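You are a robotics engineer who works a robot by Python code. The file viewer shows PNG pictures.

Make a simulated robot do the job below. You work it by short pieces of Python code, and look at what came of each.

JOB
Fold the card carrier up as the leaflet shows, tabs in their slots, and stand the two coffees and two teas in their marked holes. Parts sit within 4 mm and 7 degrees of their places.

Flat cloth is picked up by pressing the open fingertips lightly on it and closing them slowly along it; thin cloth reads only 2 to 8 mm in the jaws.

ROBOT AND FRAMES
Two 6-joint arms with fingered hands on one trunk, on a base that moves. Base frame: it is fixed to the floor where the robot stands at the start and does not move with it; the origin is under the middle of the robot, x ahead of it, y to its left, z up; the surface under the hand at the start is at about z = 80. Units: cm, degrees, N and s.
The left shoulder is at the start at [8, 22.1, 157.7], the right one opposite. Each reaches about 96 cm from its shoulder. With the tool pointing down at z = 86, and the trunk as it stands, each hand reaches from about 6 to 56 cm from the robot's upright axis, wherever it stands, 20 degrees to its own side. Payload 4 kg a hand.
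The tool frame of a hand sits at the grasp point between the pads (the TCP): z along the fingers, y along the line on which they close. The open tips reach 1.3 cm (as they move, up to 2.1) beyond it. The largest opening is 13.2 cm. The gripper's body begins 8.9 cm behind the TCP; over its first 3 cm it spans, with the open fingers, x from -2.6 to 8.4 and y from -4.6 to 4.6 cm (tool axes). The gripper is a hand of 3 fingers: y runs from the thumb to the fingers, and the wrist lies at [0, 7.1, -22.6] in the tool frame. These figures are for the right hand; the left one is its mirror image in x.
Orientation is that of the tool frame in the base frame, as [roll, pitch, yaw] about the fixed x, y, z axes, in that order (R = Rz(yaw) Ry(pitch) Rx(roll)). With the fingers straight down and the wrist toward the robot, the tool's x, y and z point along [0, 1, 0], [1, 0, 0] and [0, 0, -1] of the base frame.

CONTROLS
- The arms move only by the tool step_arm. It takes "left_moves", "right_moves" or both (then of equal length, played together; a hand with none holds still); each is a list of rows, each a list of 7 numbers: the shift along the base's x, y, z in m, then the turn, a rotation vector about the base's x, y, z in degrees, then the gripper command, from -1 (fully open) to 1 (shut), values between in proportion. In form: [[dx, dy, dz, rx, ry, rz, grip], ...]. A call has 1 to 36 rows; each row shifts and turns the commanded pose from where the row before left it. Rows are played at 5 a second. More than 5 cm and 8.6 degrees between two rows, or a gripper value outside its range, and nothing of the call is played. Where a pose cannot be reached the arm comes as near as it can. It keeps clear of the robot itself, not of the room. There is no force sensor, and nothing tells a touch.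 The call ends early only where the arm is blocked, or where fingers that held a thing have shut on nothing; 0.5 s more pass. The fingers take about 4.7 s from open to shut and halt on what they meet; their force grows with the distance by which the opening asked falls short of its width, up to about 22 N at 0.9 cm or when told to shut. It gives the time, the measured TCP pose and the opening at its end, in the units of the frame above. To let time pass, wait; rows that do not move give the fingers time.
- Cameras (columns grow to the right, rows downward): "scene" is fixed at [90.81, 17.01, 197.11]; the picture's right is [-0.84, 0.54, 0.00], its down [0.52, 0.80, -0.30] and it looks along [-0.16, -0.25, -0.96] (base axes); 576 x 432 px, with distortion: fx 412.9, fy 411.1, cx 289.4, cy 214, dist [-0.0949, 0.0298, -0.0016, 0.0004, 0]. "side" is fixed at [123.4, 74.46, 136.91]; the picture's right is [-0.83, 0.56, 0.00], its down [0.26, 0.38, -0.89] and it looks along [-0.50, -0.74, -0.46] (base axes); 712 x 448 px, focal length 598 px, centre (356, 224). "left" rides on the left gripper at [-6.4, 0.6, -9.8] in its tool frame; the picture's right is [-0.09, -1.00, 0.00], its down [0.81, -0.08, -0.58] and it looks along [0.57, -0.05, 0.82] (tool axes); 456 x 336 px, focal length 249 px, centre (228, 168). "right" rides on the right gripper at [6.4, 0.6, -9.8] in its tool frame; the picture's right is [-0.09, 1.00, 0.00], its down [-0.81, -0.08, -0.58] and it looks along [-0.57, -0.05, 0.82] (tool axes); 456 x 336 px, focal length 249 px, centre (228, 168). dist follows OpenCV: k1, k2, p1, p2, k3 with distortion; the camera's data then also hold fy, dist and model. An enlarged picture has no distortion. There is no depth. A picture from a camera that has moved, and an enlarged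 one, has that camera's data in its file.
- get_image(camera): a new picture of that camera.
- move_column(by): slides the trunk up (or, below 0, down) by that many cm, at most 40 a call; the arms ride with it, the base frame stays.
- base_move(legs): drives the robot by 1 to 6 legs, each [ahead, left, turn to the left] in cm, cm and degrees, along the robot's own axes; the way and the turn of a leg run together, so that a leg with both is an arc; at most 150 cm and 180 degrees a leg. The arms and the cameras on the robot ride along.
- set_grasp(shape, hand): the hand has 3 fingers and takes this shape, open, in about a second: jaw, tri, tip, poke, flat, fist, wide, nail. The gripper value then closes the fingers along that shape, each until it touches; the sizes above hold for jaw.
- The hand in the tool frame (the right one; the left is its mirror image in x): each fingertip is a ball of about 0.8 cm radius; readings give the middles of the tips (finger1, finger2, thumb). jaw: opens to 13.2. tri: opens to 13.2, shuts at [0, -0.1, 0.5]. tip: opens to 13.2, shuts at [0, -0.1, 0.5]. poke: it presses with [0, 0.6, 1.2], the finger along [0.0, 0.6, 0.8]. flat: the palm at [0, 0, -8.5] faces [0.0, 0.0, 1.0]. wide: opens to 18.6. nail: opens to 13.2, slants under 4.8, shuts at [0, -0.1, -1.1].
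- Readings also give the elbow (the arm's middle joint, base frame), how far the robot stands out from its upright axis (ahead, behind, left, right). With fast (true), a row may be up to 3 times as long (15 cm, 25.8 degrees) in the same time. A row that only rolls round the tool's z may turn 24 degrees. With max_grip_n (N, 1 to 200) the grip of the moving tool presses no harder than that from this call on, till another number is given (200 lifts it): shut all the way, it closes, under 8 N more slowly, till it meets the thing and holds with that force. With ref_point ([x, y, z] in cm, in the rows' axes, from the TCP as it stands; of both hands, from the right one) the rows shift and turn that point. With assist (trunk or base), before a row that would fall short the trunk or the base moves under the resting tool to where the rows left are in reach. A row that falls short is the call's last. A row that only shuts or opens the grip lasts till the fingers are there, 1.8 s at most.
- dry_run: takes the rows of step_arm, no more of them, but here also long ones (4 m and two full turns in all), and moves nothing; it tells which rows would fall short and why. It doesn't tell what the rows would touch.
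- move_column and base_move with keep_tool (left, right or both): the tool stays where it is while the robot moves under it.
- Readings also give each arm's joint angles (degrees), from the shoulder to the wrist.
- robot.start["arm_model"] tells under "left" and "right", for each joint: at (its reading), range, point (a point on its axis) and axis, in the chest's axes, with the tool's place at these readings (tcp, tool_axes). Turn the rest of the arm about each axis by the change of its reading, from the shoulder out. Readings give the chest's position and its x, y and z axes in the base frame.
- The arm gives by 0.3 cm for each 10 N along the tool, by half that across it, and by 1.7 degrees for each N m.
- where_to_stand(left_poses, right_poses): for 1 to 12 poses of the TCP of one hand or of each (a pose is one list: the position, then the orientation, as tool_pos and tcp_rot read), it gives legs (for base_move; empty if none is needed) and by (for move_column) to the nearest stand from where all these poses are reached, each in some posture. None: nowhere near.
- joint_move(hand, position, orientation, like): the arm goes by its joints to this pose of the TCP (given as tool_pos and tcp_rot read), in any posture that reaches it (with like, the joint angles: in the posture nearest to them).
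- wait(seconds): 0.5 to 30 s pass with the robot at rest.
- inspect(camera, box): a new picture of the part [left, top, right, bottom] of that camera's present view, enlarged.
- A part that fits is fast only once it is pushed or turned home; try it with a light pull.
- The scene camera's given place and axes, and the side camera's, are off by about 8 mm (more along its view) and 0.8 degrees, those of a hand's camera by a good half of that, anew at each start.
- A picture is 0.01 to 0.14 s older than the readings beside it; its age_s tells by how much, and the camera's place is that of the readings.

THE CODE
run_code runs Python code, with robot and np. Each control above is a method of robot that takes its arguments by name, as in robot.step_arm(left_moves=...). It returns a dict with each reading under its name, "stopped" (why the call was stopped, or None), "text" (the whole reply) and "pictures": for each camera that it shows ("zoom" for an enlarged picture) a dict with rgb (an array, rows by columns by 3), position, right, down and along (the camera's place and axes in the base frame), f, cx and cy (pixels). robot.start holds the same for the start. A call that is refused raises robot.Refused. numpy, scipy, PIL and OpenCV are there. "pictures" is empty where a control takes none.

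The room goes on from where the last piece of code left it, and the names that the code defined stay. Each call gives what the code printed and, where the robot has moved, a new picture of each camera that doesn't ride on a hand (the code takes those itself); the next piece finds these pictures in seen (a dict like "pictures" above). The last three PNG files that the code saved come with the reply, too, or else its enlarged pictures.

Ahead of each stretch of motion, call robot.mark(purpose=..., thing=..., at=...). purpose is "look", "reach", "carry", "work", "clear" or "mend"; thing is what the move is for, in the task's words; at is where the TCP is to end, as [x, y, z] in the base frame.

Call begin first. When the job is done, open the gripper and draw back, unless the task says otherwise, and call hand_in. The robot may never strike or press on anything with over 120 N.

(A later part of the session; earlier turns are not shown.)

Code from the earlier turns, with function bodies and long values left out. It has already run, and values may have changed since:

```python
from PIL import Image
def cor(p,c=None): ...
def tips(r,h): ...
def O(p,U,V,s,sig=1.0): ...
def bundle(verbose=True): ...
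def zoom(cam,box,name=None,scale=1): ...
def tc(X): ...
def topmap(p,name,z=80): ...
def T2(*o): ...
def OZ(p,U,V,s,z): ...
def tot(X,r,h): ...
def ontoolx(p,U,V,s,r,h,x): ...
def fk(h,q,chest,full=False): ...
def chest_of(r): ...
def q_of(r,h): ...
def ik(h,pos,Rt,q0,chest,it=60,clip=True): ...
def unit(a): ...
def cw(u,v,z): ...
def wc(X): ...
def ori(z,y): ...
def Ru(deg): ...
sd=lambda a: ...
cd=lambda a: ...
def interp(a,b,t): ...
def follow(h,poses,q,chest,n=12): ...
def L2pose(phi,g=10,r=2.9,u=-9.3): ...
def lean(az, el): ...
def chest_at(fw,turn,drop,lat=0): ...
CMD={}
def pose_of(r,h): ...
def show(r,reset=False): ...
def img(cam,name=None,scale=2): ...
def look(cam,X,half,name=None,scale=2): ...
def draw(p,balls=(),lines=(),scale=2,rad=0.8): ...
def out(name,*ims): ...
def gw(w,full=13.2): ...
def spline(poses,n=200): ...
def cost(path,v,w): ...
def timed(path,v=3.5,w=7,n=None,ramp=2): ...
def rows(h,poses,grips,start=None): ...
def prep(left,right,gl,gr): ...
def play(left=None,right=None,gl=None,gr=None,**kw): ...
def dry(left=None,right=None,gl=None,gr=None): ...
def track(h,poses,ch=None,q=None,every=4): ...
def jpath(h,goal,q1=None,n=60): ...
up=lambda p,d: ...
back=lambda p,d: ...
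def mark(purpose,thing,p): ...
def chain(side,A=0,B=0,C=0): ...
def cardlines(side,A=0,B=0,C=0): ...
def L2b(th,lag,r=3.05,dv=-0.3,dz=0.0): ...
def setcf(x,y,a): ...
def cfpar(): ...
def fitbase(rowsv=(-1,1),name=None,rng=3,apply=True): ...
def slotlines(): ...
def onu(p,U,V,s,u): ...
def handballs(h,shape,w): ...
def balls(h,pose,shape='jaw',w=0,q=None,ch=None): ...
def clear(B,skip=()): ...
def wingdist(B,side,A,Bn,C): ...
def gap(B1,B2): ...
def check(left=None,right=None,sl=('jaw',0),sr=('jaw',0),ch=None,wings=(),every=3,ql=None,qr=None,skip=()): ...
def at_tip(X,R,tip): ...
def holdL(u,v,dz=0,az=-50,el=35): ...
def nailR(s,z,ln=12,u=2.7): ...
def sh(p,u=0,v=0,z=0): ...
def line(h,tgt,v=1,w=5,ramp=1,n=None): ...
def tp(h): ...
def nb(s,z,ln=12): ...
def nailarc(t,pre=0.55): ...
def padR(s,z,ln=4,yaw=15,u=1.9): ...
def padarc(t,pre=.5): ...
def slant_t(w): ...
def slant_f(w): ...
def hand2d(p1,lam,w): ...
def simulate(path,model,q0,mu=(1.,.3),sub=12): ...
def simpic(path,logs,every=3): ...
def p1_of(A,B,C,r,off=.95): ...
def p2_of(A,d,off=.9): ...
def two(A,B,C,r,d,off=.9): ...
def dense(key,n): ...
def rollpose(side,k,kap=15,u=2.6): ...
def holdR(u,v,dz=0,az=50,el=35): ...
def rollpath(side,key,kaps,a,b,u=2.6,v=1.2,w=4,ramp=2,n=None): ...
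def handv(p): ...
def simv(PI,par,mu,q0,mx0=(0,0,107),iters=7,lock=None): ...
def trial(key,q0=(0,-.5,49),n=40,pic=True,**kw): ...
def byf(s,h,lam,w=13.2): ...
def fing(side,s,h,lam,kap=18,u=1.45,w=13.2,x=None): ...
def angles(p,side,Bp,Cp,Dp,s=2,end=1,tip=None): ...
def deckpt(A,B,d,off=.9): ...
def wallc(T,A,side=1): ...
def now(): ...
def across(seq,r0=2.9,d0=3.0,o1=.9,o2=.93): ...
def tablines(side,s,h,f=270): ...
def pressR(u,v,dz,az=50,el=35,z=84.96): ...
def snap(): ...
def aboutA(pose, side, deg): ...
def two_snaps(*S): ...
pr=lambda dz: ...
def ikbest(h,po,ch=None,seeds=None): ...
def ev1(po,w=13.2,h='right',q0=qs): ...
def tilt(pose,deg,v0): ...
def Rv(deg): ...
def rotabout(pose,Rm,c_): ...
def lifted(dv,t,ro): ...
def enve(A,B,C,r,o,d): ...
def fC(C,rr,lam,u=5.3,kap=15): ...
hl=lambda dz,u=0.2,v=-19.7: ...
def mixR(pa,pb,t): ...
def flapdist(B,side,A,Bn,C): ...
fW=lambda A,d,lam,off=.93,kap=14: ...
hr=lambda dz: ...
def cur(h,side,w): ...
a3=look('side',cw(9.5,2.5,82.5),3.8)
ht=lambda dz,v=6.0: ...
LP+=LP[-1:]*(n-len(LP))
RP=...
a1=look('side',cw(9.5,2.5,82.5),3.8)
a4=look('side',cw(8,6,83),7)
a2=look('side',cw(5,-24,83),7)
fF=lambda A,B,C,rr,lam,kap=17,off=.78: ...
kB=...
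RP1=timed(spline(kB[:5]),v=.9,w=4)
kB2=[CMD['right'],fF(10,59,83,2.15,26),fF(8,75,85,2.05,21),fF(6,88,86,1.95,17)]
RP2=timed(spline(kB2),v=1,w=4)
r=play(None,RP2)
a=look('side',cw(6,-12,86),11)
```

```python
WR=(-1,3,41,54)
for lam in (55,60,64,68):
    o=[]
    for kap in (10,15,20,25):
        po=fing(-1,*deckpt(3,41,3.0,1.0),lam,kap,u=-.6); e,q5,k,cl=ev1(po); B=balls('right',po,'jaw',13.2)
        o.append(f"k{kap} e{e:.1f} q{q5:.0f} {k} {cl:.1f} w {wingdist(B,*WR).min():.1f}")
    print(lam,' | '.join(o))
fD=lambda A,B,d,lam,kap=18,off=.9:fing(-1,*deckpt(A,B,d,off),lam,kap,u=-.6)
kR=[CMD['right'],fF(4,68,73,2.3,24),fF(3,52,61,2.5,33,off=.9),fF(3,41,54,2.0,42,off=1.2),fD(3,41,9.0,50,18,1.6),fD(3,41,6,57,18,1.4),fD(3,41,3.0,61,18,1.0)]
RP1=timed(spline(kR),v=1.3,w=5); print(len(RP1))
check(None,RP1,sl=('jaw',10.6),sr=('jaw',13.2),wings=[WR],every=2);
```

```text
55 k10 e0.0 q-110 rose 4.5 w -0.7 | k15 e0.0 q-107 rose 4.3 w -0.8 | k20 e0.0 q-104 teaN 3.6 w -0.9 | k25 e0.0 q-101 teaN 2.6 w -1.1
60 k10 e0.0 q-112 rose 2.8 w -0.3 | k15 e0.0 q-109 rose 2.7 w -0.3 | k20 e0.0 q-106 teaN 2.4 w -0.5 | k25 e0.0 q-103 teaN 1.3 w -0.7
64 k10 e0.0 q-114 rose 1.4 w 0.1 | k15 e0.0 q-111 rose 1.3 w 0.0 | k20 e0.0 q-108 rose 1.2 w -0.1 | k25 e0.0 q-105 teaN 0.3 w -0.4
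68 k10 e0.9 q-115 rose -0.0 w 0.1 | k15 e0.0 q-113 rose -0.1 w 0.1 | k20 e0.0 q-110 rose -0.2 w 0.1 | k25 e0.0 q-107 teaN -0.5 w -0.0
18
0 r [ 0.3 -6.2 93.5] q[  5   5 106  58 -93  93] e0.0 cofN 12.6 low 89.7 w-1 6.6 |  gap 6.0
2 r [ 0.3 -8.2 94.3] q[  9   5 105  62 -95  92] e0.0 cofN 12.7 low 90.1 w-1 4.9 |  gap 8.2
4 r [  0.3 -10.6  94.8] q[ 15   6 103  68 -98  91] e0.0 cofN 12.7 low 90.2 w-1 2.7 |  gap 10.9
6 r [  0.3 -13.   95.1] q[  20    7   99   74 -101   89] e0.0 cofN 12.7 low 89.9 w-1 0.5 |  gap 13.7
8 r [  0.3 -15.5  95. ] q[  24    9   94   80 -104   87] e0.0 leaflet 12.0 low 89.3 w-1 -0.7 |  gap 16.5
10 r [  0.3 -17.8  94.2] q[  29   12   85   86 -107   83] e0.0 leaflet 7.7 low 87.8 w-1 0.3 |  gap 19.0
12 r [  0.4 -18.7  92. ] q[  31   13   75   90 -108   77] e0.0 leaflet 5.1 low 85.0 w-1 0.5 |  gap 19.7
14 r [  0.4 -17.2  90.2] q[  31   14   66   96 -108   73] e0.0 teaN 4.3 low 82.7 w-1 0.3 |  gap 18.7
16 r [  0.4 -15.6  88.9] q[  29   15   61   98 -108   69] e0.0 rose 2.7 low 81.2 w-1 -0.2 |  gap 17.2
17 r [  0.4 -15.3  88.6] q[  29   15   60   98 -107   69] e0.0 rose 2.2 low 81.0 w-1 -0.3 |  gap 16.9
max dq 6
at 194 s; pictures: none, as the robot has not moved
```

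```python
mark('reach','card carrier, right outer wall',kR[-1])
r=play(None,RP1)
a=look('side',cw(4,-20,85),11); out('a.png',draw(a,tips(r,'right'),cardlines(*WR)))
c=img('right','c.png',2)
kA=[CMD['right'],fD(22,60,2.45,61),fD(40,60,2.2,59),fD(55,60,2.0,57),fD(70,60,1.8,55),fD(88,58,1.6,53)]
RP2=timed(spline(kA),v=.85,w=5)
check(None,RP2,sl=('jaw',10.6),sr=('jaw',13.2),every=4);
```

```text
t 197.9 stopped None chest [6.77, 2.36, 140.72] robot [6.77, 2.47, 19.8]
left uvz [ 0.04 12.56 86.09] err [ 0.12 -0.14  0.78] rot [-1.46 -0.   -0.03] w 10.62 q [-11.8   5.1  98.3  38.1 -82.4  99.5] tips [[-1.15, 6.11, 0.63], [1.15, 6.06, 0.48], [0.0, -6.17, 0.39]]
right uvz [  0.24 -15.3   88.66] err [-0.15 -0.01  0.02] rot [-0.08 -0.27  0.26] w 13.12 q [  29.    14.    61.4   98.2 -107.8   69.2] tips [[1.12, 7.45, 0.49], [-1.24, 7.45, 0.52], [-0.04, -7.48, 0.45]]
0 r [  0.4 -15.2  88.9] q[  29   15   61   98 -107   69] e0.0 rose 2.5 low 81.2 |  gap 16.8
4 r [  0.4 -13.2  91.2] q[  27   11   69  100 -104   74] e0.0 teaN 4.7 low 83.5 |  gap 15.8
8 r [  0.4 -10.3  92.8] q[  23    8   78   98 -100   78] e0.0 teaN 7.7 low 85.3 |  gap 13.5
12 r [ 0.4 -7.  93. ] q[ 18   6  84  95 -95  80] e0.0 cofN 7.6 low 85.8 |  gap 10.0
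14 r [ 0.4 -6.2 92.9] q[ 17   5  85  94 -93  80] e0.0 cofN 7.4 low 85.7 |  gap 9.1
max dq 3
at 198 s; pictures: scene, side, a.png, c.png
```

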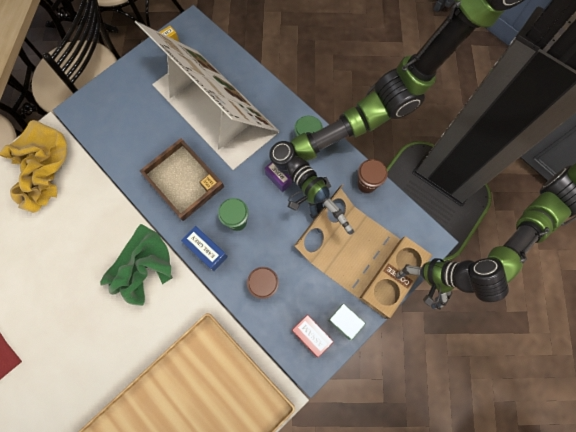

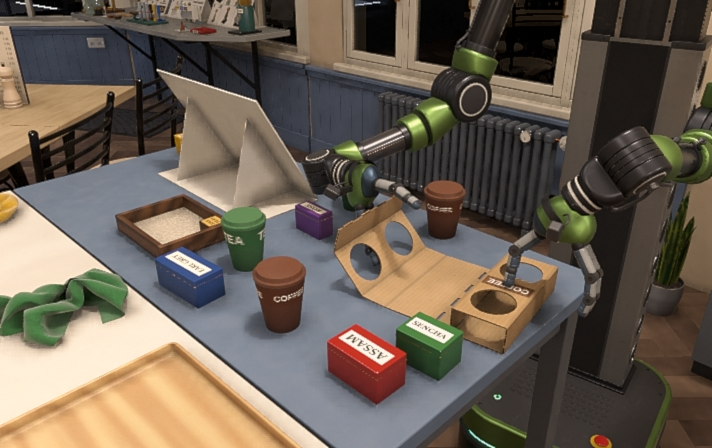

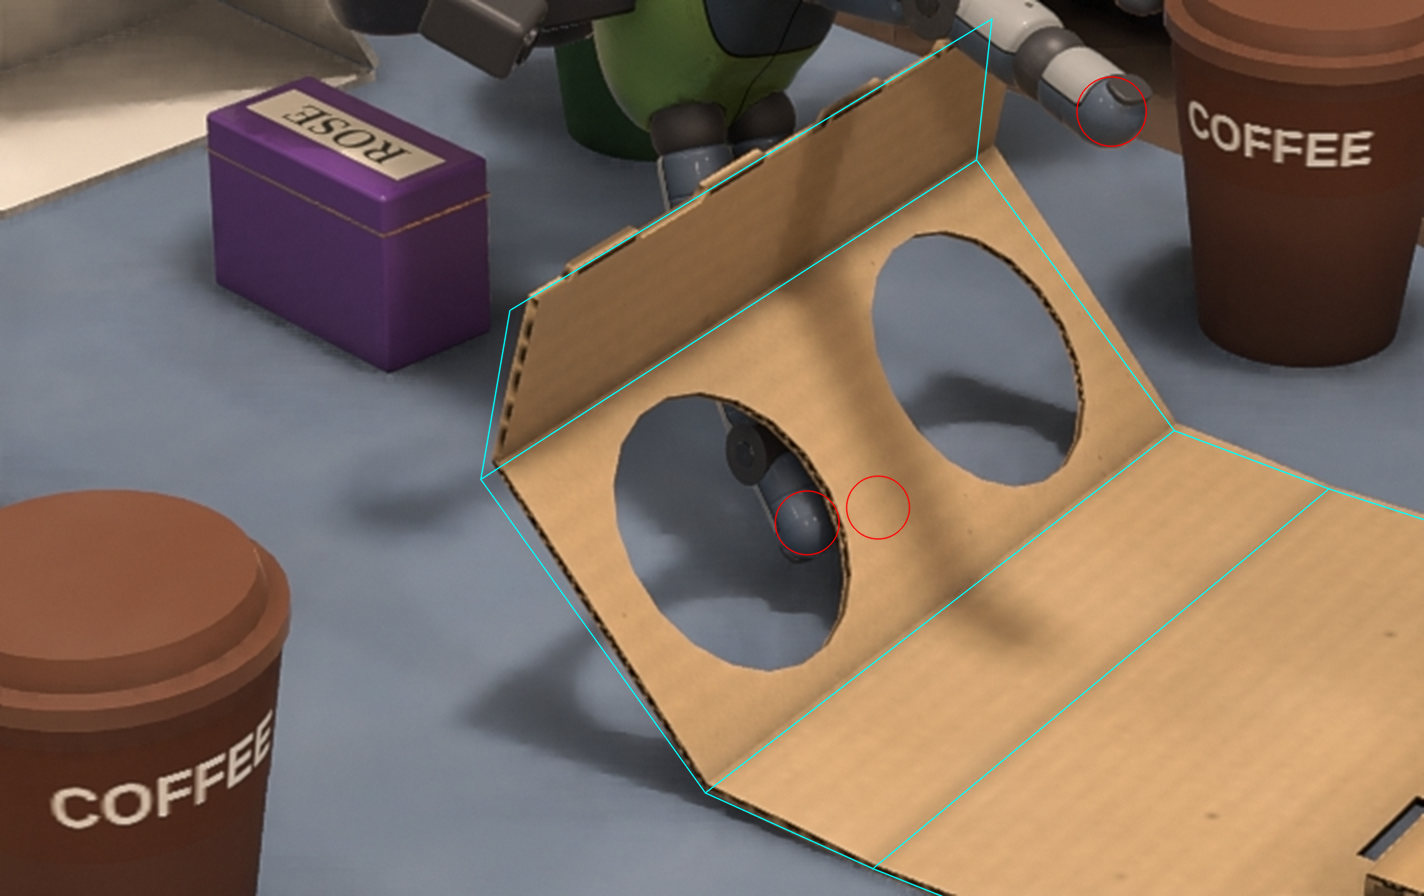

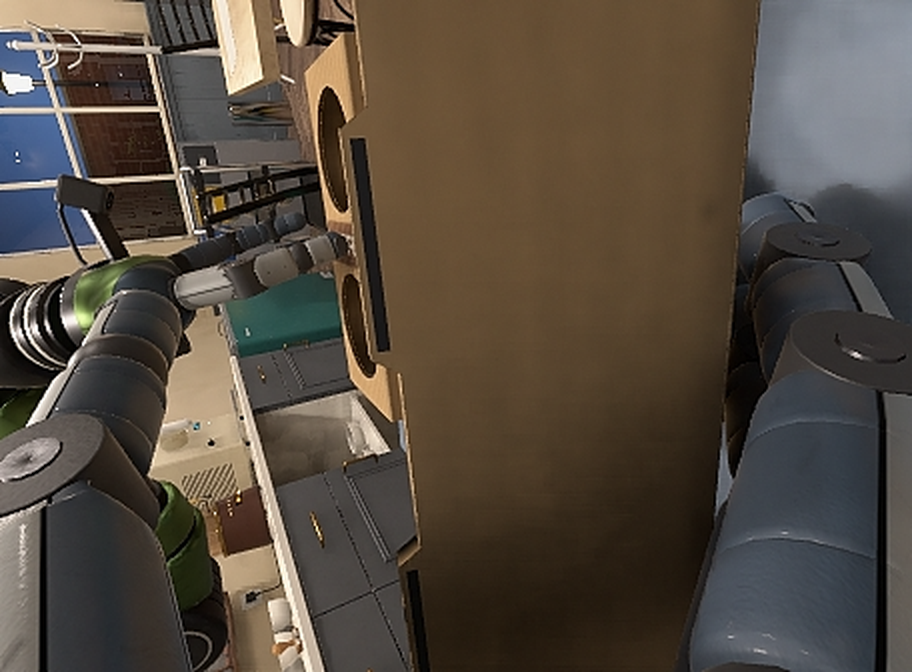

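```python
hold2=sh(CMD['left'],0,.12,-.3)
mark('work','card carrier, right outer wall',kA[-1])
r=play(line('left',hold2,n=2)+[hold2]*(len(RP2)-2),RP2)
a=look('side',cw(8,-2,85),11); out('a.png',draw(a,tips(r,'right'),cardlines(-1,83,67,54)+cardlines(1,90,90,90)[1:2]))
```

```text
t 201.4 stopped None chest [6.51, 2.35, 140.76] robot [6.77, 2.47, 19.8]
left uvz [-0.03 12.57 85.95] err [ 0.05 -0.25  0.94] rot [-2.34 -0.21 -0.04] w 10.67 q [-11.3   5.1  97.9  39.  -82.2  98.7] tips [[-1.15, 6.11, 0.63], [1.15, 6.06, 0.48], [0.04, -6.26, 0.31]]
right uvz [ 0.33 -6.1  92.88] err [-0.05  0.05 -0.02] rot [-0.14 -0.26  0.23] w 13.08 q [ 16.9   4.6  86.   94.3 -93.6  79.8] tips [[1.12, 7.45, 0.49], [-1.25, 7.29, 0.59], [-0.04, -7.48, 0.45]]
at 201 s; pictures: scene, side, a.png
```

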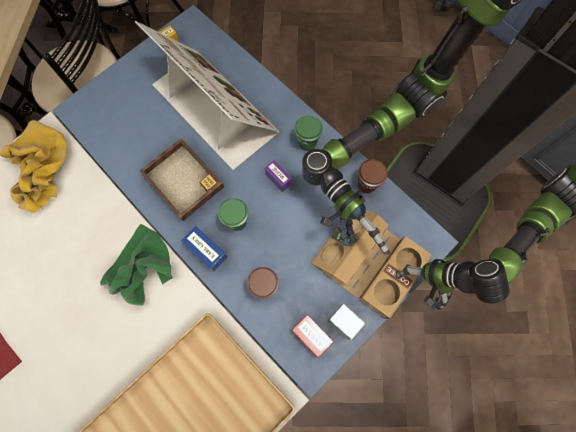

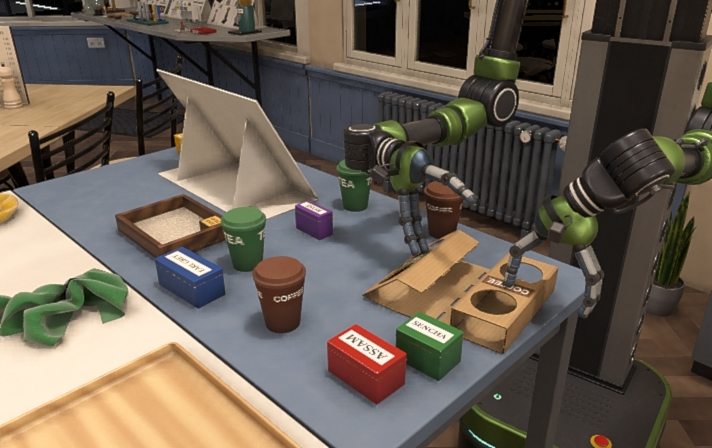

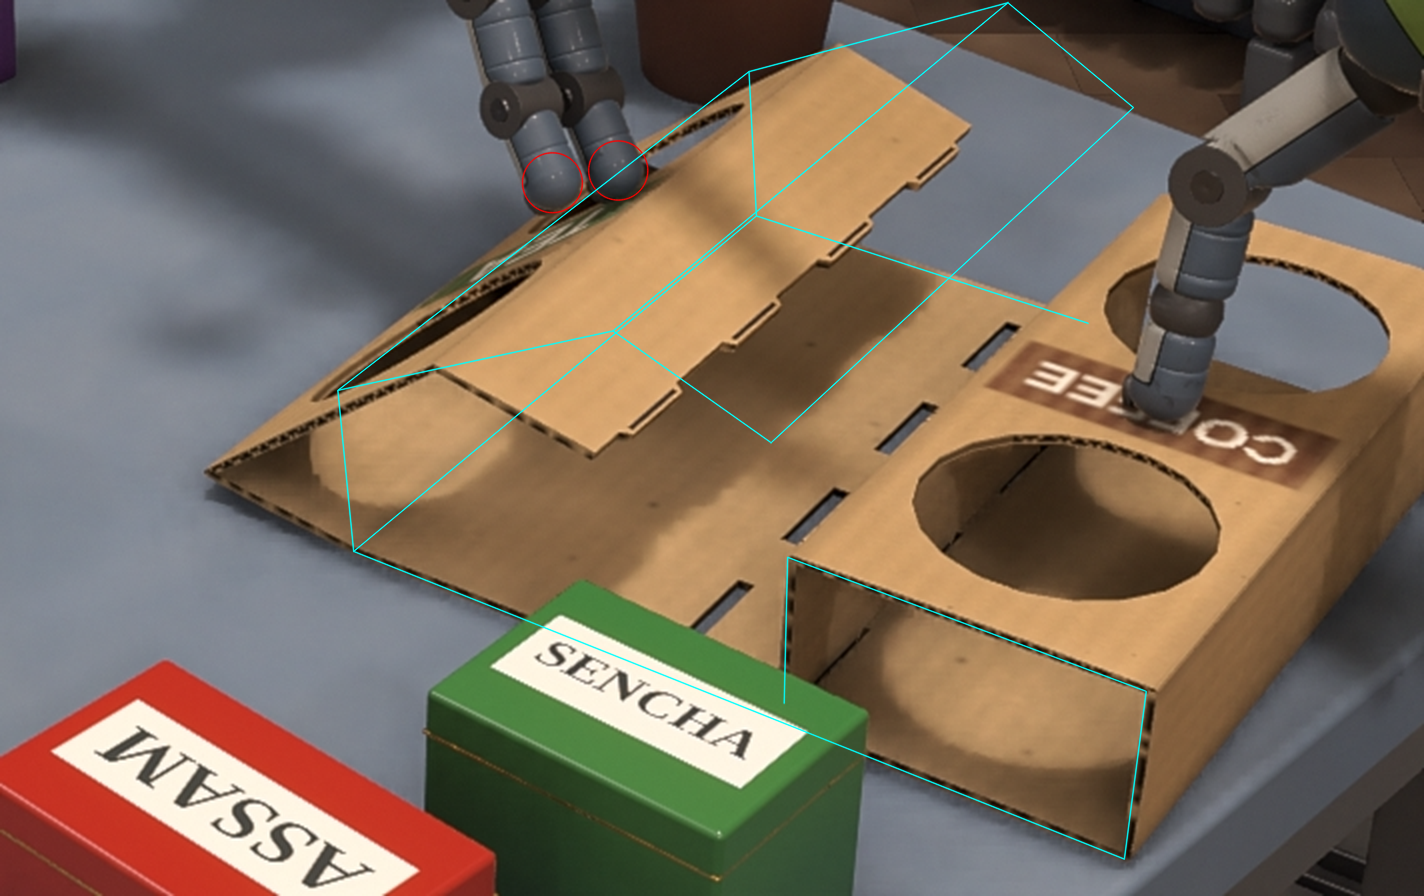

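```python
q=angles(a,-1,(208,472),(436,368),(593,455)); T=tips(r,'right'); print(wc(T))
def hook(A,th,lam=18,dd=6.8,dep=1.3,u=4.32,kap=10):
    p_=chain(1,A,0,0)[1]+dd*np.array([cd(th),sd(th)])-dep*np.array([sd(lam),cd(lam)]); return fing(-1,*p_,lam,kap,u=u)
kH0=[CMD['right'],fing(-1,*deckpt(6,122,7.2,.9),38,15,u=.8),fing(-1,*deckpt(6,119,6.3,.6),25,12,u=3.4),hook(6,125,19,6.3,.4),hook(6,126,18,6.7,1.3)]
RP1=timed(spline(kH0),v=.9,w=4.5)
kH=[kH0[-1],hook(20,132,dd=7.0),hook(40,142,dd=7.05),hook(60,151,dd=7.05),hook(76,157,dd=7.05)]
RP2=timed(spline(kH),v=.55,w=4)
print(len(RP1),len(RP2))
check(None,RP1+RP2,sl=('jaw',10.6),sr=('jaw',13.2),wings=[(1,90,90,90)],every=2);
for k_ in kH0+kH: print(wc(balls('right',k_,'jaw',13.2)[[0,12,24],:3]).round(1).tolist())
```

```text
[array([-15.2 ,  80.78]), array([-8.26, 86.48]), array([-3.98, 85.32])] len [4.65 8.98 4.44] abs [  7.99 140.57 195.23] rel [  7.99 132.58  54.66]
[[  1.59 -10.5   86.87]
 [ -0.63  -9.75  86.49]
 [  0.39  -1.23  98.58]]
13 14
0 r [ 0.5 -6.2 92.9] q[ 17   6  85  93 -93  80] e0.0 cofN 7.7 low 85.8 w1 10.9 |  gap 9.1
2 r [ 1.  -6.2 92.6] q[ 15   7  88  86 -93  83] e0.0 cofN 8.9 low 86.0 w1 11.7 |  gap 8.5
4 r [ 2.1 -6.2 91.8] q[ 12   9  89  77 -93  86] e0.0 cofN 10.1 low 86.1 w1 10.2 |  gap 7.8
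6 r [ 3.5 -6.  90.8] q[  9  11  88  71 -92  87] e0.0 cofN 10.7 low 85.7 w1 8.4 |  gap 7.0
8 r [ 4.7 -5.6 89.6] q[  7  14  85  64 -91  88] e0.0 cofN 11.1 low 85.2 w1 6.5 |  gap 6.5
10 r [ 5.4 -4.7 88.4] q[  4  15  83  59 -90  89] e0.0 sencha 10.1 low 84.6 w1 4.7 |  gap 5.9
12 r [ 5.4 -4.1 87.8] q[  3  15  83  58 -89  89] e0.0 sencha 9.8 low 84.0 w1 3.9 |  gap 5.5
14 r [ 5.4 -3.7 88.2] q[  2  15  83  58 -89  90] e0.0 sencha 10.0 low 84.4 w1 4.3 |  gap 5.4
16 r [ 5.4 -2.8 88.8] q[  1  15  84  58 -89  91] e0.0 sencha 10.4 low 85.1 w1 4.9 |  gap 5.1
18 r [ 5.4 -1.8 89.1] q[  0  15  85  58 -88  92] e0.0 sencha 10.4 low 85.4 w1 5.3 |  gap 4.9
20 r [ 5.4 -0.7 89.3] q[ -2  15  85  57 -87  93] e0.0 sencha 9.7 low 85.5 w1 5.4 |  gap 4.7
22 r [ 5.4  0.4 89.3] q[ -3  15  85  57 -86  94] e0.0 sencha 9.1 low 85.6 w1 5.5 |  gap 4.8
24 r [ 5.4  1.5 89.3] q[ -4  15  85  57 -85  95] e0.0 sencha 8.5 low 85.5 w1 5.4 |  gap 4.7
26 r [ 5.4  2.  89.2] q[ -5  15  85  57 -84  95] e0.0 sencha 8.3 low 85.4 w1 5.3 |  gap 4.3
max dq 4
[[1.7, -10.5, 86.9], [-0.6, -9.9, 86.5], [0.5, -1.3, 98.7]]
[[3.1, -11.9, 87.4], [0.8, -11.5, 86.9], [1.9, -0.1, 96.4]]
[[5.7, -12.4, 86.6], [3.4, -12.1, 86.2], [4.5, 1.2, 92.8]]
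[[6.7, -11.7, 85.8], [4.3, -11.5, 85.4], [5.5, 2.5, 90.6]]
[[6.7, -11.1, 85.2], [4.3, -10.9, 84.8], [5.5, 3.2, 89.7]]
[[6.7, -11.1, 85.2], [4.3, -10.9, 84.8], [5.5, 3.2, 89.7]]
[[6.7, -10.0, 86.1], [4.3, -9.9, 85.7], [5.5, 4.2, 90.6]]
[[6.7, -8.4, 86.7], [4.3, -8.2, 86.3], [5.5, 5.8, 91.2]]
[[6.7, -6.5, 86.8], [4.3, -6.4, 86.4], [5.5, 7.7, 91.3]]
[[6.7, -5.0, 86.6], [4.3, -4.8, 86.2], [5.5, 9.2, 91.1]]
at 201 s; pictures: none, as the robot has not moved
```

```python
mark('mend','card carrier, right outer wall',kH0[-1])
r=play(None,RP1)
a=look('side',cw(8,-8,85),9); out('a.png',draw(a,tips(r,'right'),cardlines(-1,6,120,54)))
c=img('right','c.png',2)
b=look('scene',cw(3,-6,85),14,'b.png')
```

```text
t 204.5 stopped None chest [6.75, 2.4, 140.82] robot [6.78, 2.47, 19.8]
left uvz [-0.04 12.47 85.85] err [ 0.04 -0.35  0.84] rot [-2.34 -0.21 -0.04] w 10.61 q [-11.3   5.   98.   39.  -82.2  98.8] tips [[-1.15, 6.11, 0.63], [1.15, 6.06, 0.48], [0.04, -6.2, 0.42]]
right uvz [ 5.25 -4.1  87.87] err [-0.16 -0.01  0.11] rot [-0.26  0.02  0.27] w 13.08 q [  2.4  14.2  84.8  58.  -89.6  89.5] tips [[1.12, 7.45, 0.49], [-1.25, 7.29, 0.59], [-0.04, -7.48, 0.45]]
at 205 s; pictures: scene, side, a.png, c.png, b.png
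```

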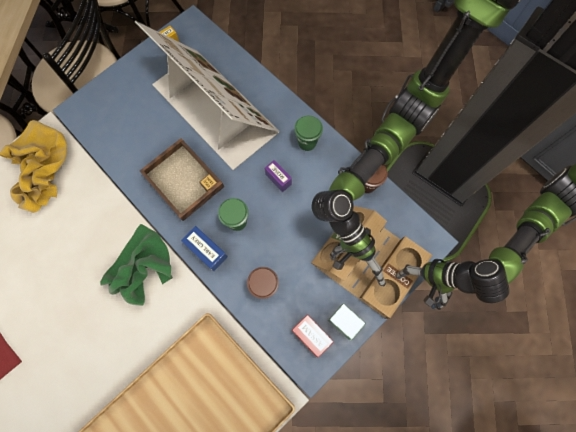

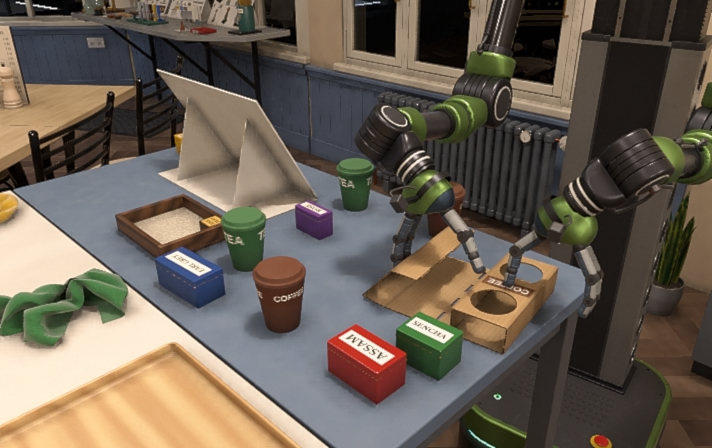

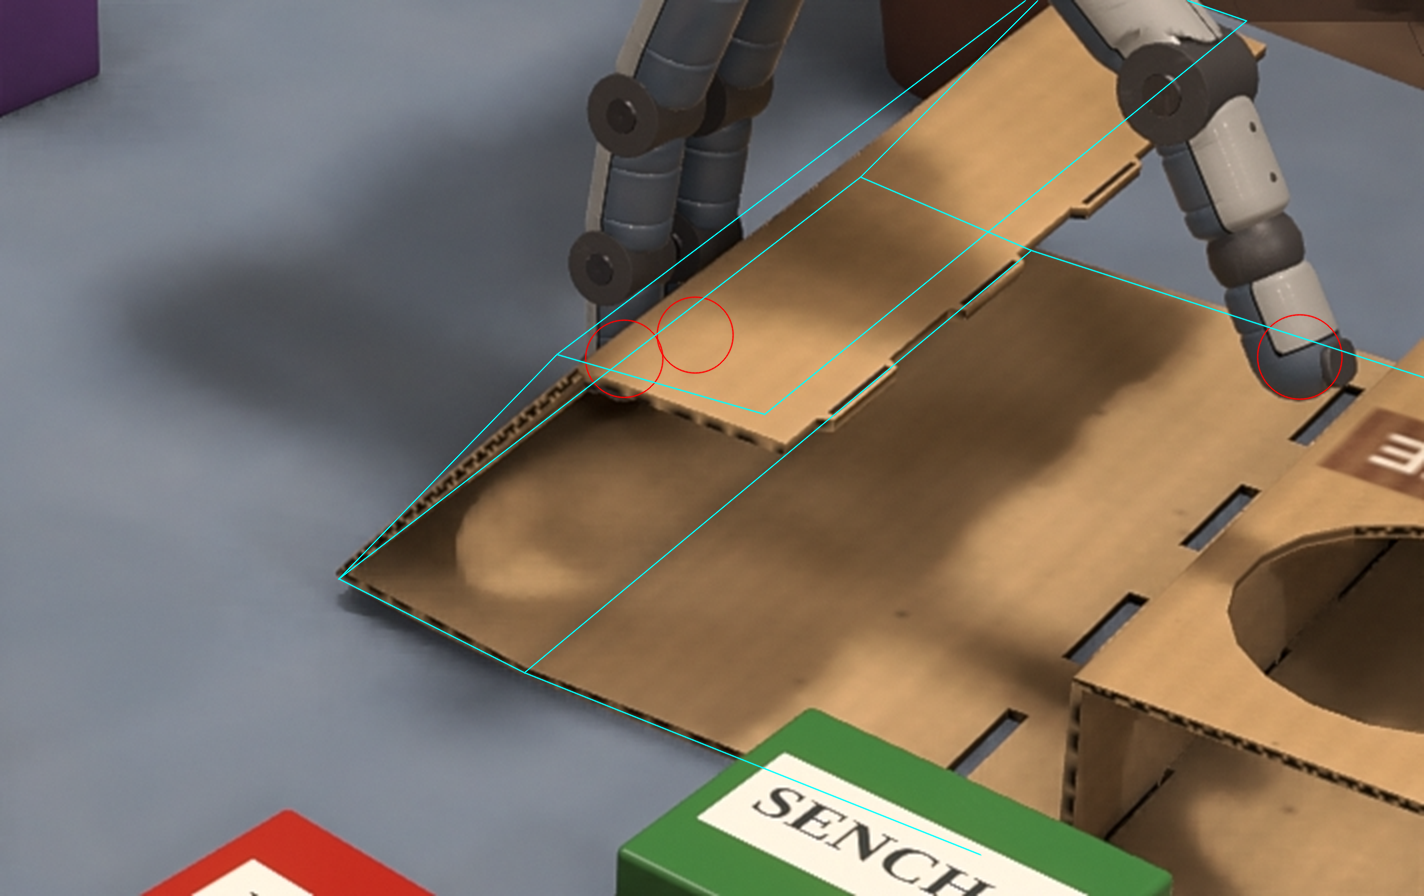

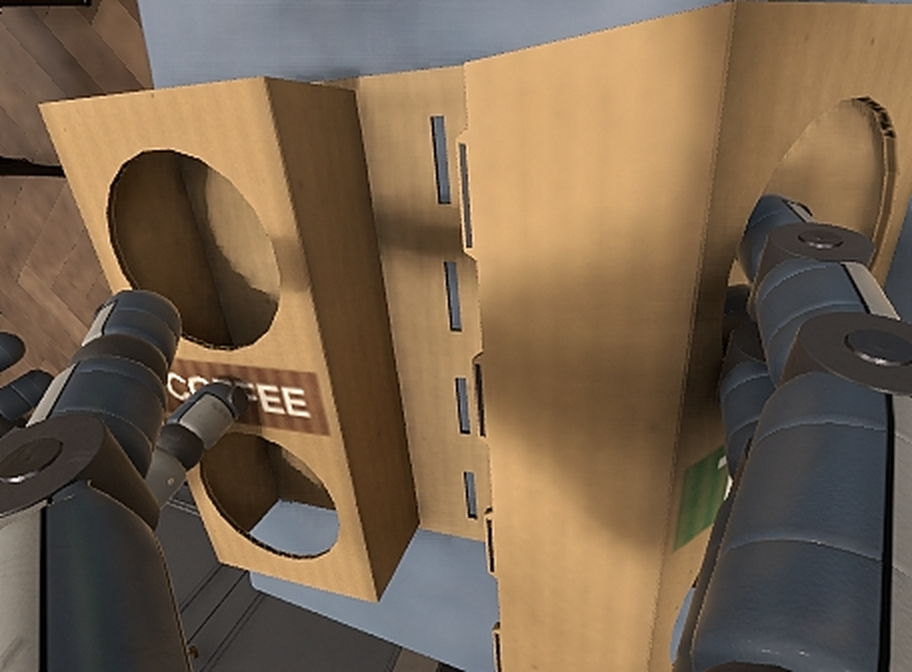

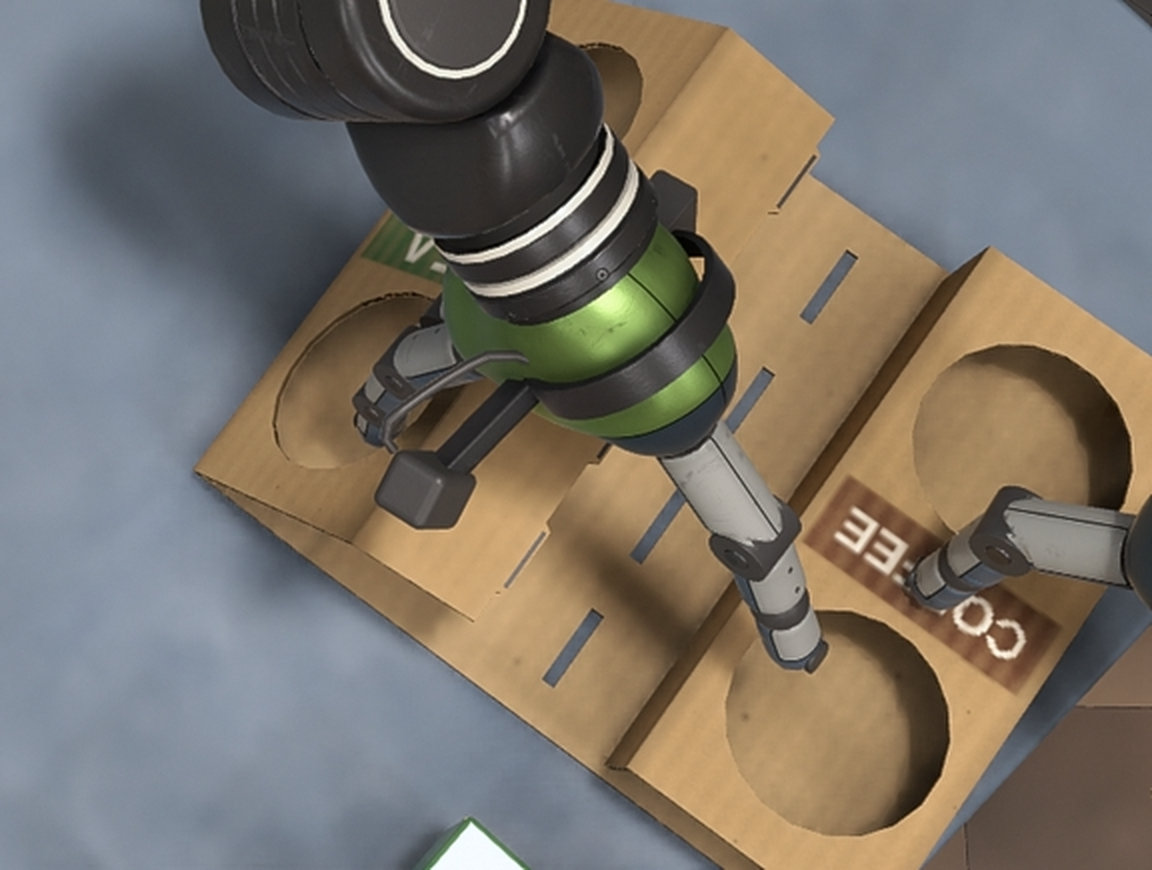

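```python
print(angles(a,-1,(341,574),(586,377),(785,450)))
kH=[CMD['right'],hook(20,134,dd=7.0,dep=1.35),hook(40,142,dd=7.05,dep=1.45)]
RP=timed(spline(kH),v=.5,w=4)
mark('work','card carrier, right outer wall',hook(76,157))
r=play(None,RP)
a=look('side',cw(8,-6,85),9); out('a.png',draw(a,tips(r,'right'),cardlines(-1,40,102,54)))
c=img('right','c.png',2)
```

```text
[array([-15.21,  80.75]), array([-9.28, 87.61]), array([-4.99, 87.25])] len [4.65 9.07 4.31] abs [  7.61 130.81 184.75] rel [  7.61 123.19  53.94]
[  7.61 123.19  53.94]
t 206.9 stopped None chest [6.71, 2.28, 140.69] robot [6.77, 2.47, 19.8]
left uvz [-0.03 12.61 86.02] err [ 0.05 -0.21  1.01] rot [-2.34 -0.01 -0.23] w 10.72 q [-11.2   5.   98.1  39.2 -82.4  98.6] tips [[-1.15, 6.11, 0.63], [1.15, 6.06, 0.48], [0.04, -6.2, 0.42]]
right uvz [ 5.34 -1.33 88.85] err [-0.08  0.03 -0.22] rot [ 0.04 -0.1   0.52] w 13.13 q [ -0.7  14.3  86.4  57.6 -88.   92.5] tips [[1.11, 7.35, 0.6], [-1.21, 7.44, 0.49], [-0.04, -7.48, 0.45]]
at 207 s; pictures: scene, side, a.png, c.png
```

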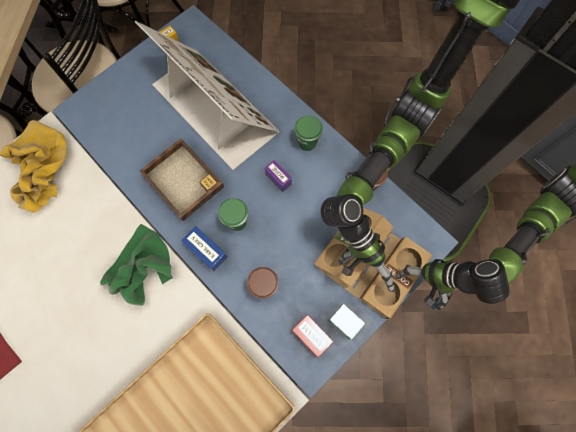

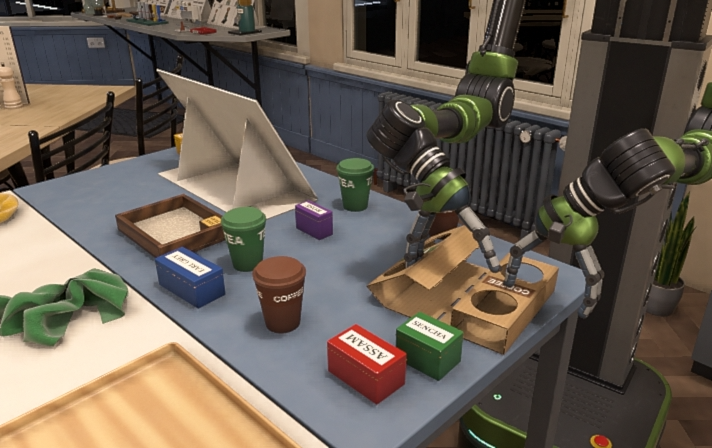

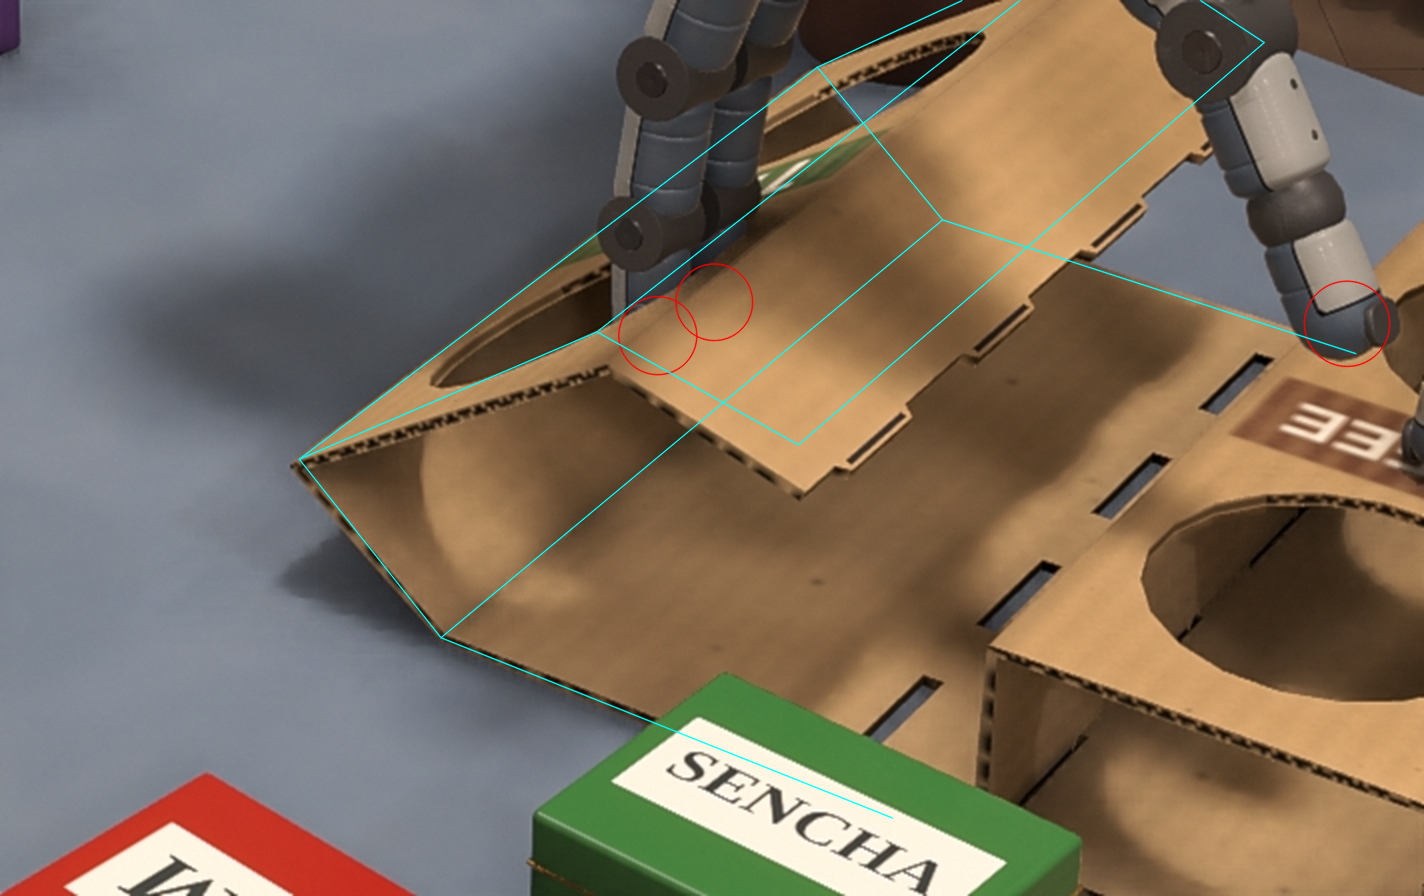

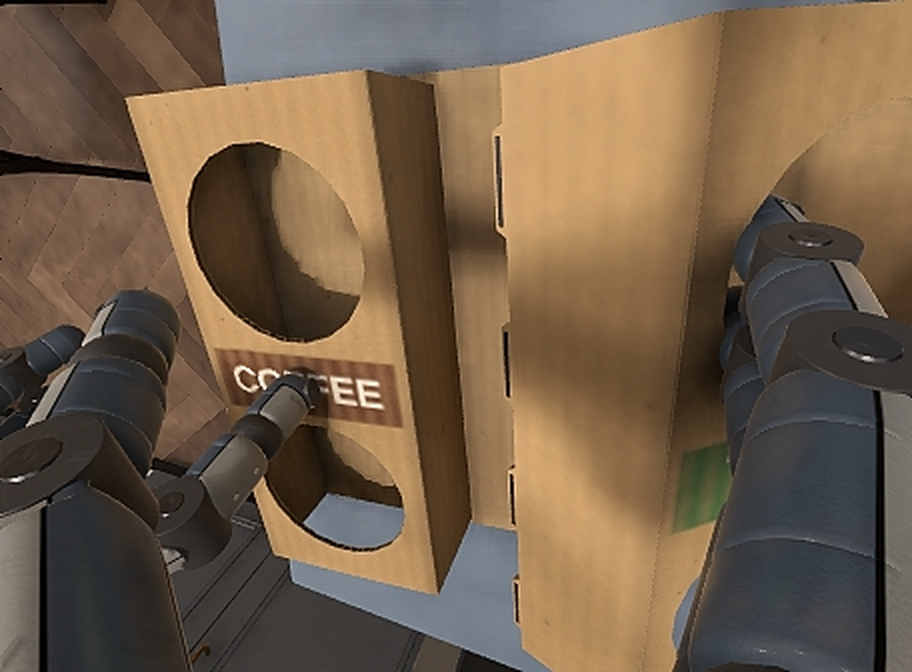

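```python
print(angles(a,-1,(295,466),(610,371),(802,496)))
kH=[CMD['right'],hook(57,151,21,7.05,.72),hook(75,153,25,7.05,.75),hook(90,154,29,7.1,.8)]
RP=timed(spline(kH),v=.55,w=4)
check(None,RP,sl=('jaw',10.6),sr=('jaw',13.2),every=4)
r=play(None,RP)
a=look('side',cw(8,-4,85),9); out('a.png',draw(a,tips(r,'right'),cardlines(-1,88,66,54)))
c=img('right','c.png',2)
```

```text
[array([-14.3 ,  82.93]), array([-6.77, 87.9 ]), array([-2.63, 86.33])] len [4.64 9.02 4.43] abs [ 37.12 146.55 200.82] rel [ 37.12 109.43  54.27]
[ 37.12 109.43  54.27]
0 r [ 5.4 -1.2 89.2] q[ -1  15  85  58 -87  93] e0.0 sencha 10.0 low 85.4 |  gap 4.8
4 r [ 5.4  0.2 90.3] q[ -1  15  86  61 -87  94] e0.0 sencha 9.2 low 86.1 |  gap 5.1
8 r [ 5.4  1.9 91.3] q[ -1  15  85  67 -85  93] e0.0 sencha 8.3 low 86.5 |  gap 3.1
10 r [ 5.4  2.3 91.5] q[ -1  15  84  68 -85  93] e0.0 sencha 8.1 low 86.5 |  gap 2.6
max dq 2
t 209.7 stopped None chest [6.73, 2.29, 140.69] robot [6.77, 2.47, 19.8]
left uvz [-0.03 12.63 86.  ] err [ 0.05 -0.19  0.99] rot [-2.34 -0.01 -0.23] w 10.6 q [-11.2   4.9  98.1  39.1 -82.4  98.6] tips [[-1.15, 6.11, 0.63], [1.15, 6.06, 0.48], [0.04, -6.2, 0.42]]
right uvz [ 5.32  2.15 91.35] err [-0.1  -0.17 -0.1 ] rot [-0.   -0.37  0.68] w 13.11 q [ -1.1  14.2  85.7  68.3 -85.6  92.6] tips [[1.17, 7.41, 0.44], [-1.21, 7.44, 0.49], [-0.04, -7.48, 0.45]]
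at 210 s; pictures: scene, side, a.png, c.png
```

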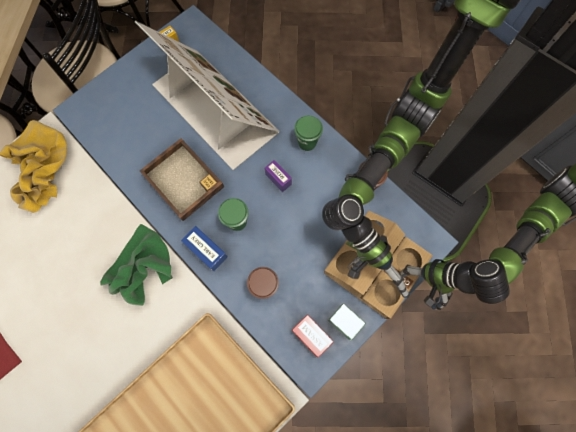

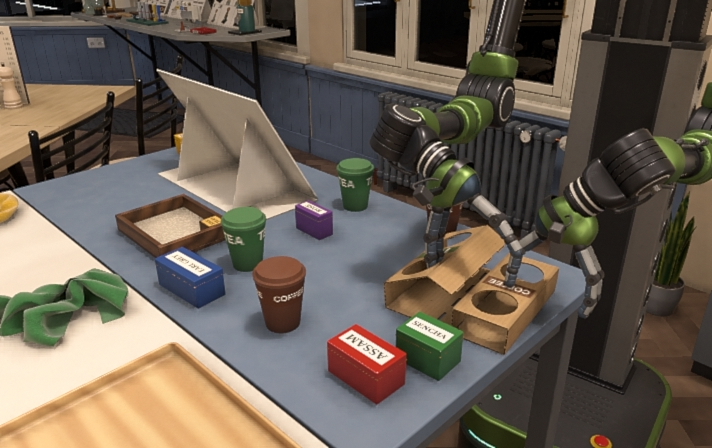

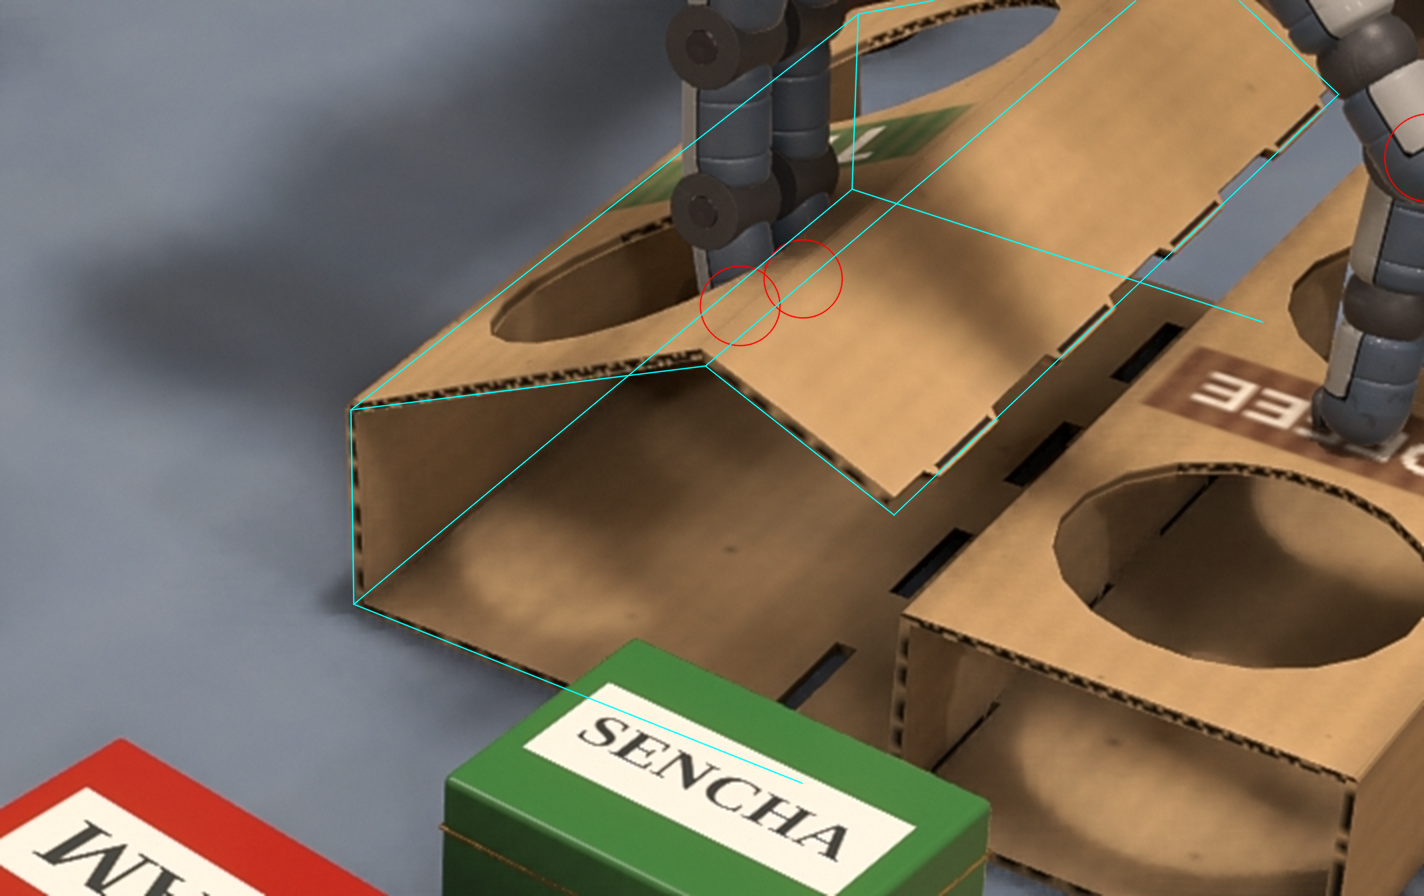

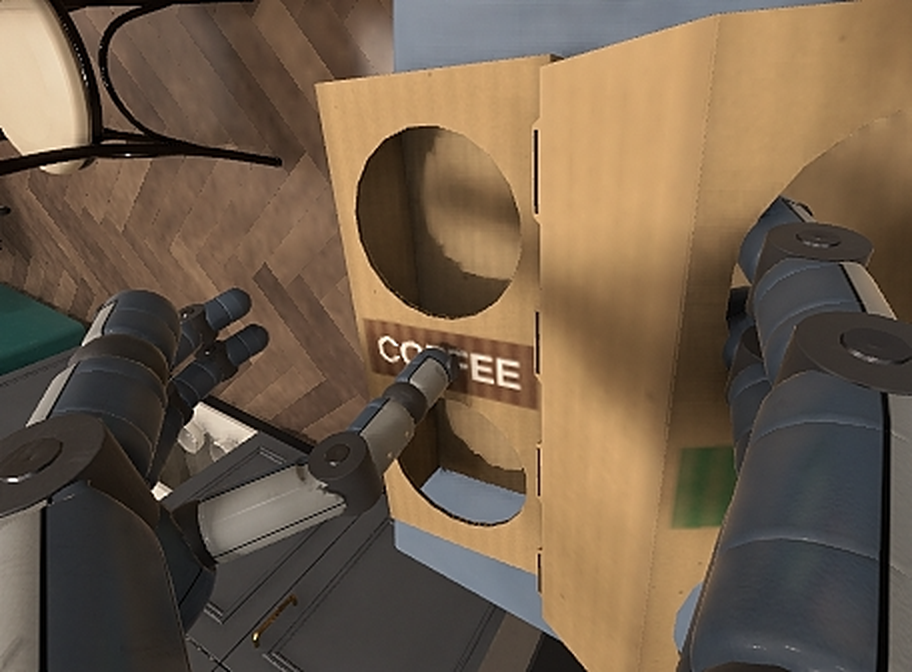

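```python
print(angles(a,-1,(352,407),(705,357),(892,502)))
kH=[CMD['right'],hook(70,137,33,6.95,.8),hook(54,121,38,6.8,.8),hook(42,110,44,6.4,.6),fing(-1,*deckpt(41,66,5.6,1.3),48,12,u=3.9),fing(-1,*deckpt(41,66,3,1.5),52,13,u=1),fing(-1,*deckpt(41,66,-.5,1.35),55,14,u=-1.0)]
RP=timed(spline(kH),v=1.2,w=4.5); print(len(RP))
check(None,RP,sl=('jaw',10.6),sr=('jaw',13.2),wings=[(-1,42,68,54)],every=3)
mark('reach','card carrier, right outer wall',RP[-1])
r=play(None,RP)
fitbase(rowsv=(-1,),rng=1)
a=look('side',cw(8,-6,87),10); out('a.png',draw(a,tips(r,'right'),cardlines(-1,42,68,54)))
```

```text
[array([-10.73,  84.89]), array([-2.68, 88.95]), array([ 1.25, 86.91])] len [4.76 9.01 4.43] abs [ 88.49 153.2  207.41] rel [88.49 64.71 54.2 ]
[88.49 64.71 54.2 ]
19
0 r [ 5.4  2.  91.7] q[ -1  15  85  69 -85  93] e0.0 sencha 8.3 low 86.7 w-1 -0.7 |  gap 2.8
3 r [ 5.4 -0.8 93.2] q[  4  15  85  73 -89  92] e0.0 sencha 9.8 low 87.8 w-1 -1.0 |  gap 5.4
6 r [ 5.4 -4.2 94.3] q[  9  16  83  79 -94  90] e0.0 cofN 11.4 low 88.3 w-1 -1.0 |  gap 8.7
9 r [ 5.3 -7.8 94.7] q[ 15  17  77  87 -98  87] e0.0 cofN 11.2 low 88.1 w-1 -0.6 |  gap 12.2
12 r [  3.5 -10.2  94.1] q[  20   15   77   91 -100   84] e0.0 cofN 10.4 low 87.1 w-1 0.9 |  gap 13.9
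15 r [  1.1 -11.3  91.7] q[  22   12   74   93 -103   79] e0.0 rose 8.5 low 84.5 w-1 0.7 |  gap 13.6
18 r [  0.  -12.   89.7] q[  24   12   70   94 -104   75] e0.0 rose 5.8 low 82.4 w-1 0.6 |  gap 13.5
max dq 3
t 214.3 stopped None chest [6.67, 2.34, 140.71] robot [6.77, 2.48, 19.8]
left uvz [ 0.08 12.76 85.96] err [ 0.16 -0.06  0.95] rot [-2.34 -0.11 -0.04] w 10.72 q [-11.1   5.   98.   39.1 -82.3  98.6] tips [[-1.15, 6.11, 0.63], [1.15, 6.06, 0.48], [0.04, -6.2, 0.42]]
right uvz [ -0.06 -11.8   89.76] err [-0.11  0.16  0.11] rot [ 0.07 -0.14  0.15] w 13.1 q [  24.3   11.2   71.4   94.1 -104.7   75.7] tips [[1.17, 7.41, 0.44], [-1.21, 7.44, 0.49], [-0.04, -7.48, 0.45]]
base [59.58 14.93 18.54] change [ 0.23  0.55 -1.47] score -0.03
at 214 s; pictures: scene, side, a.png
```

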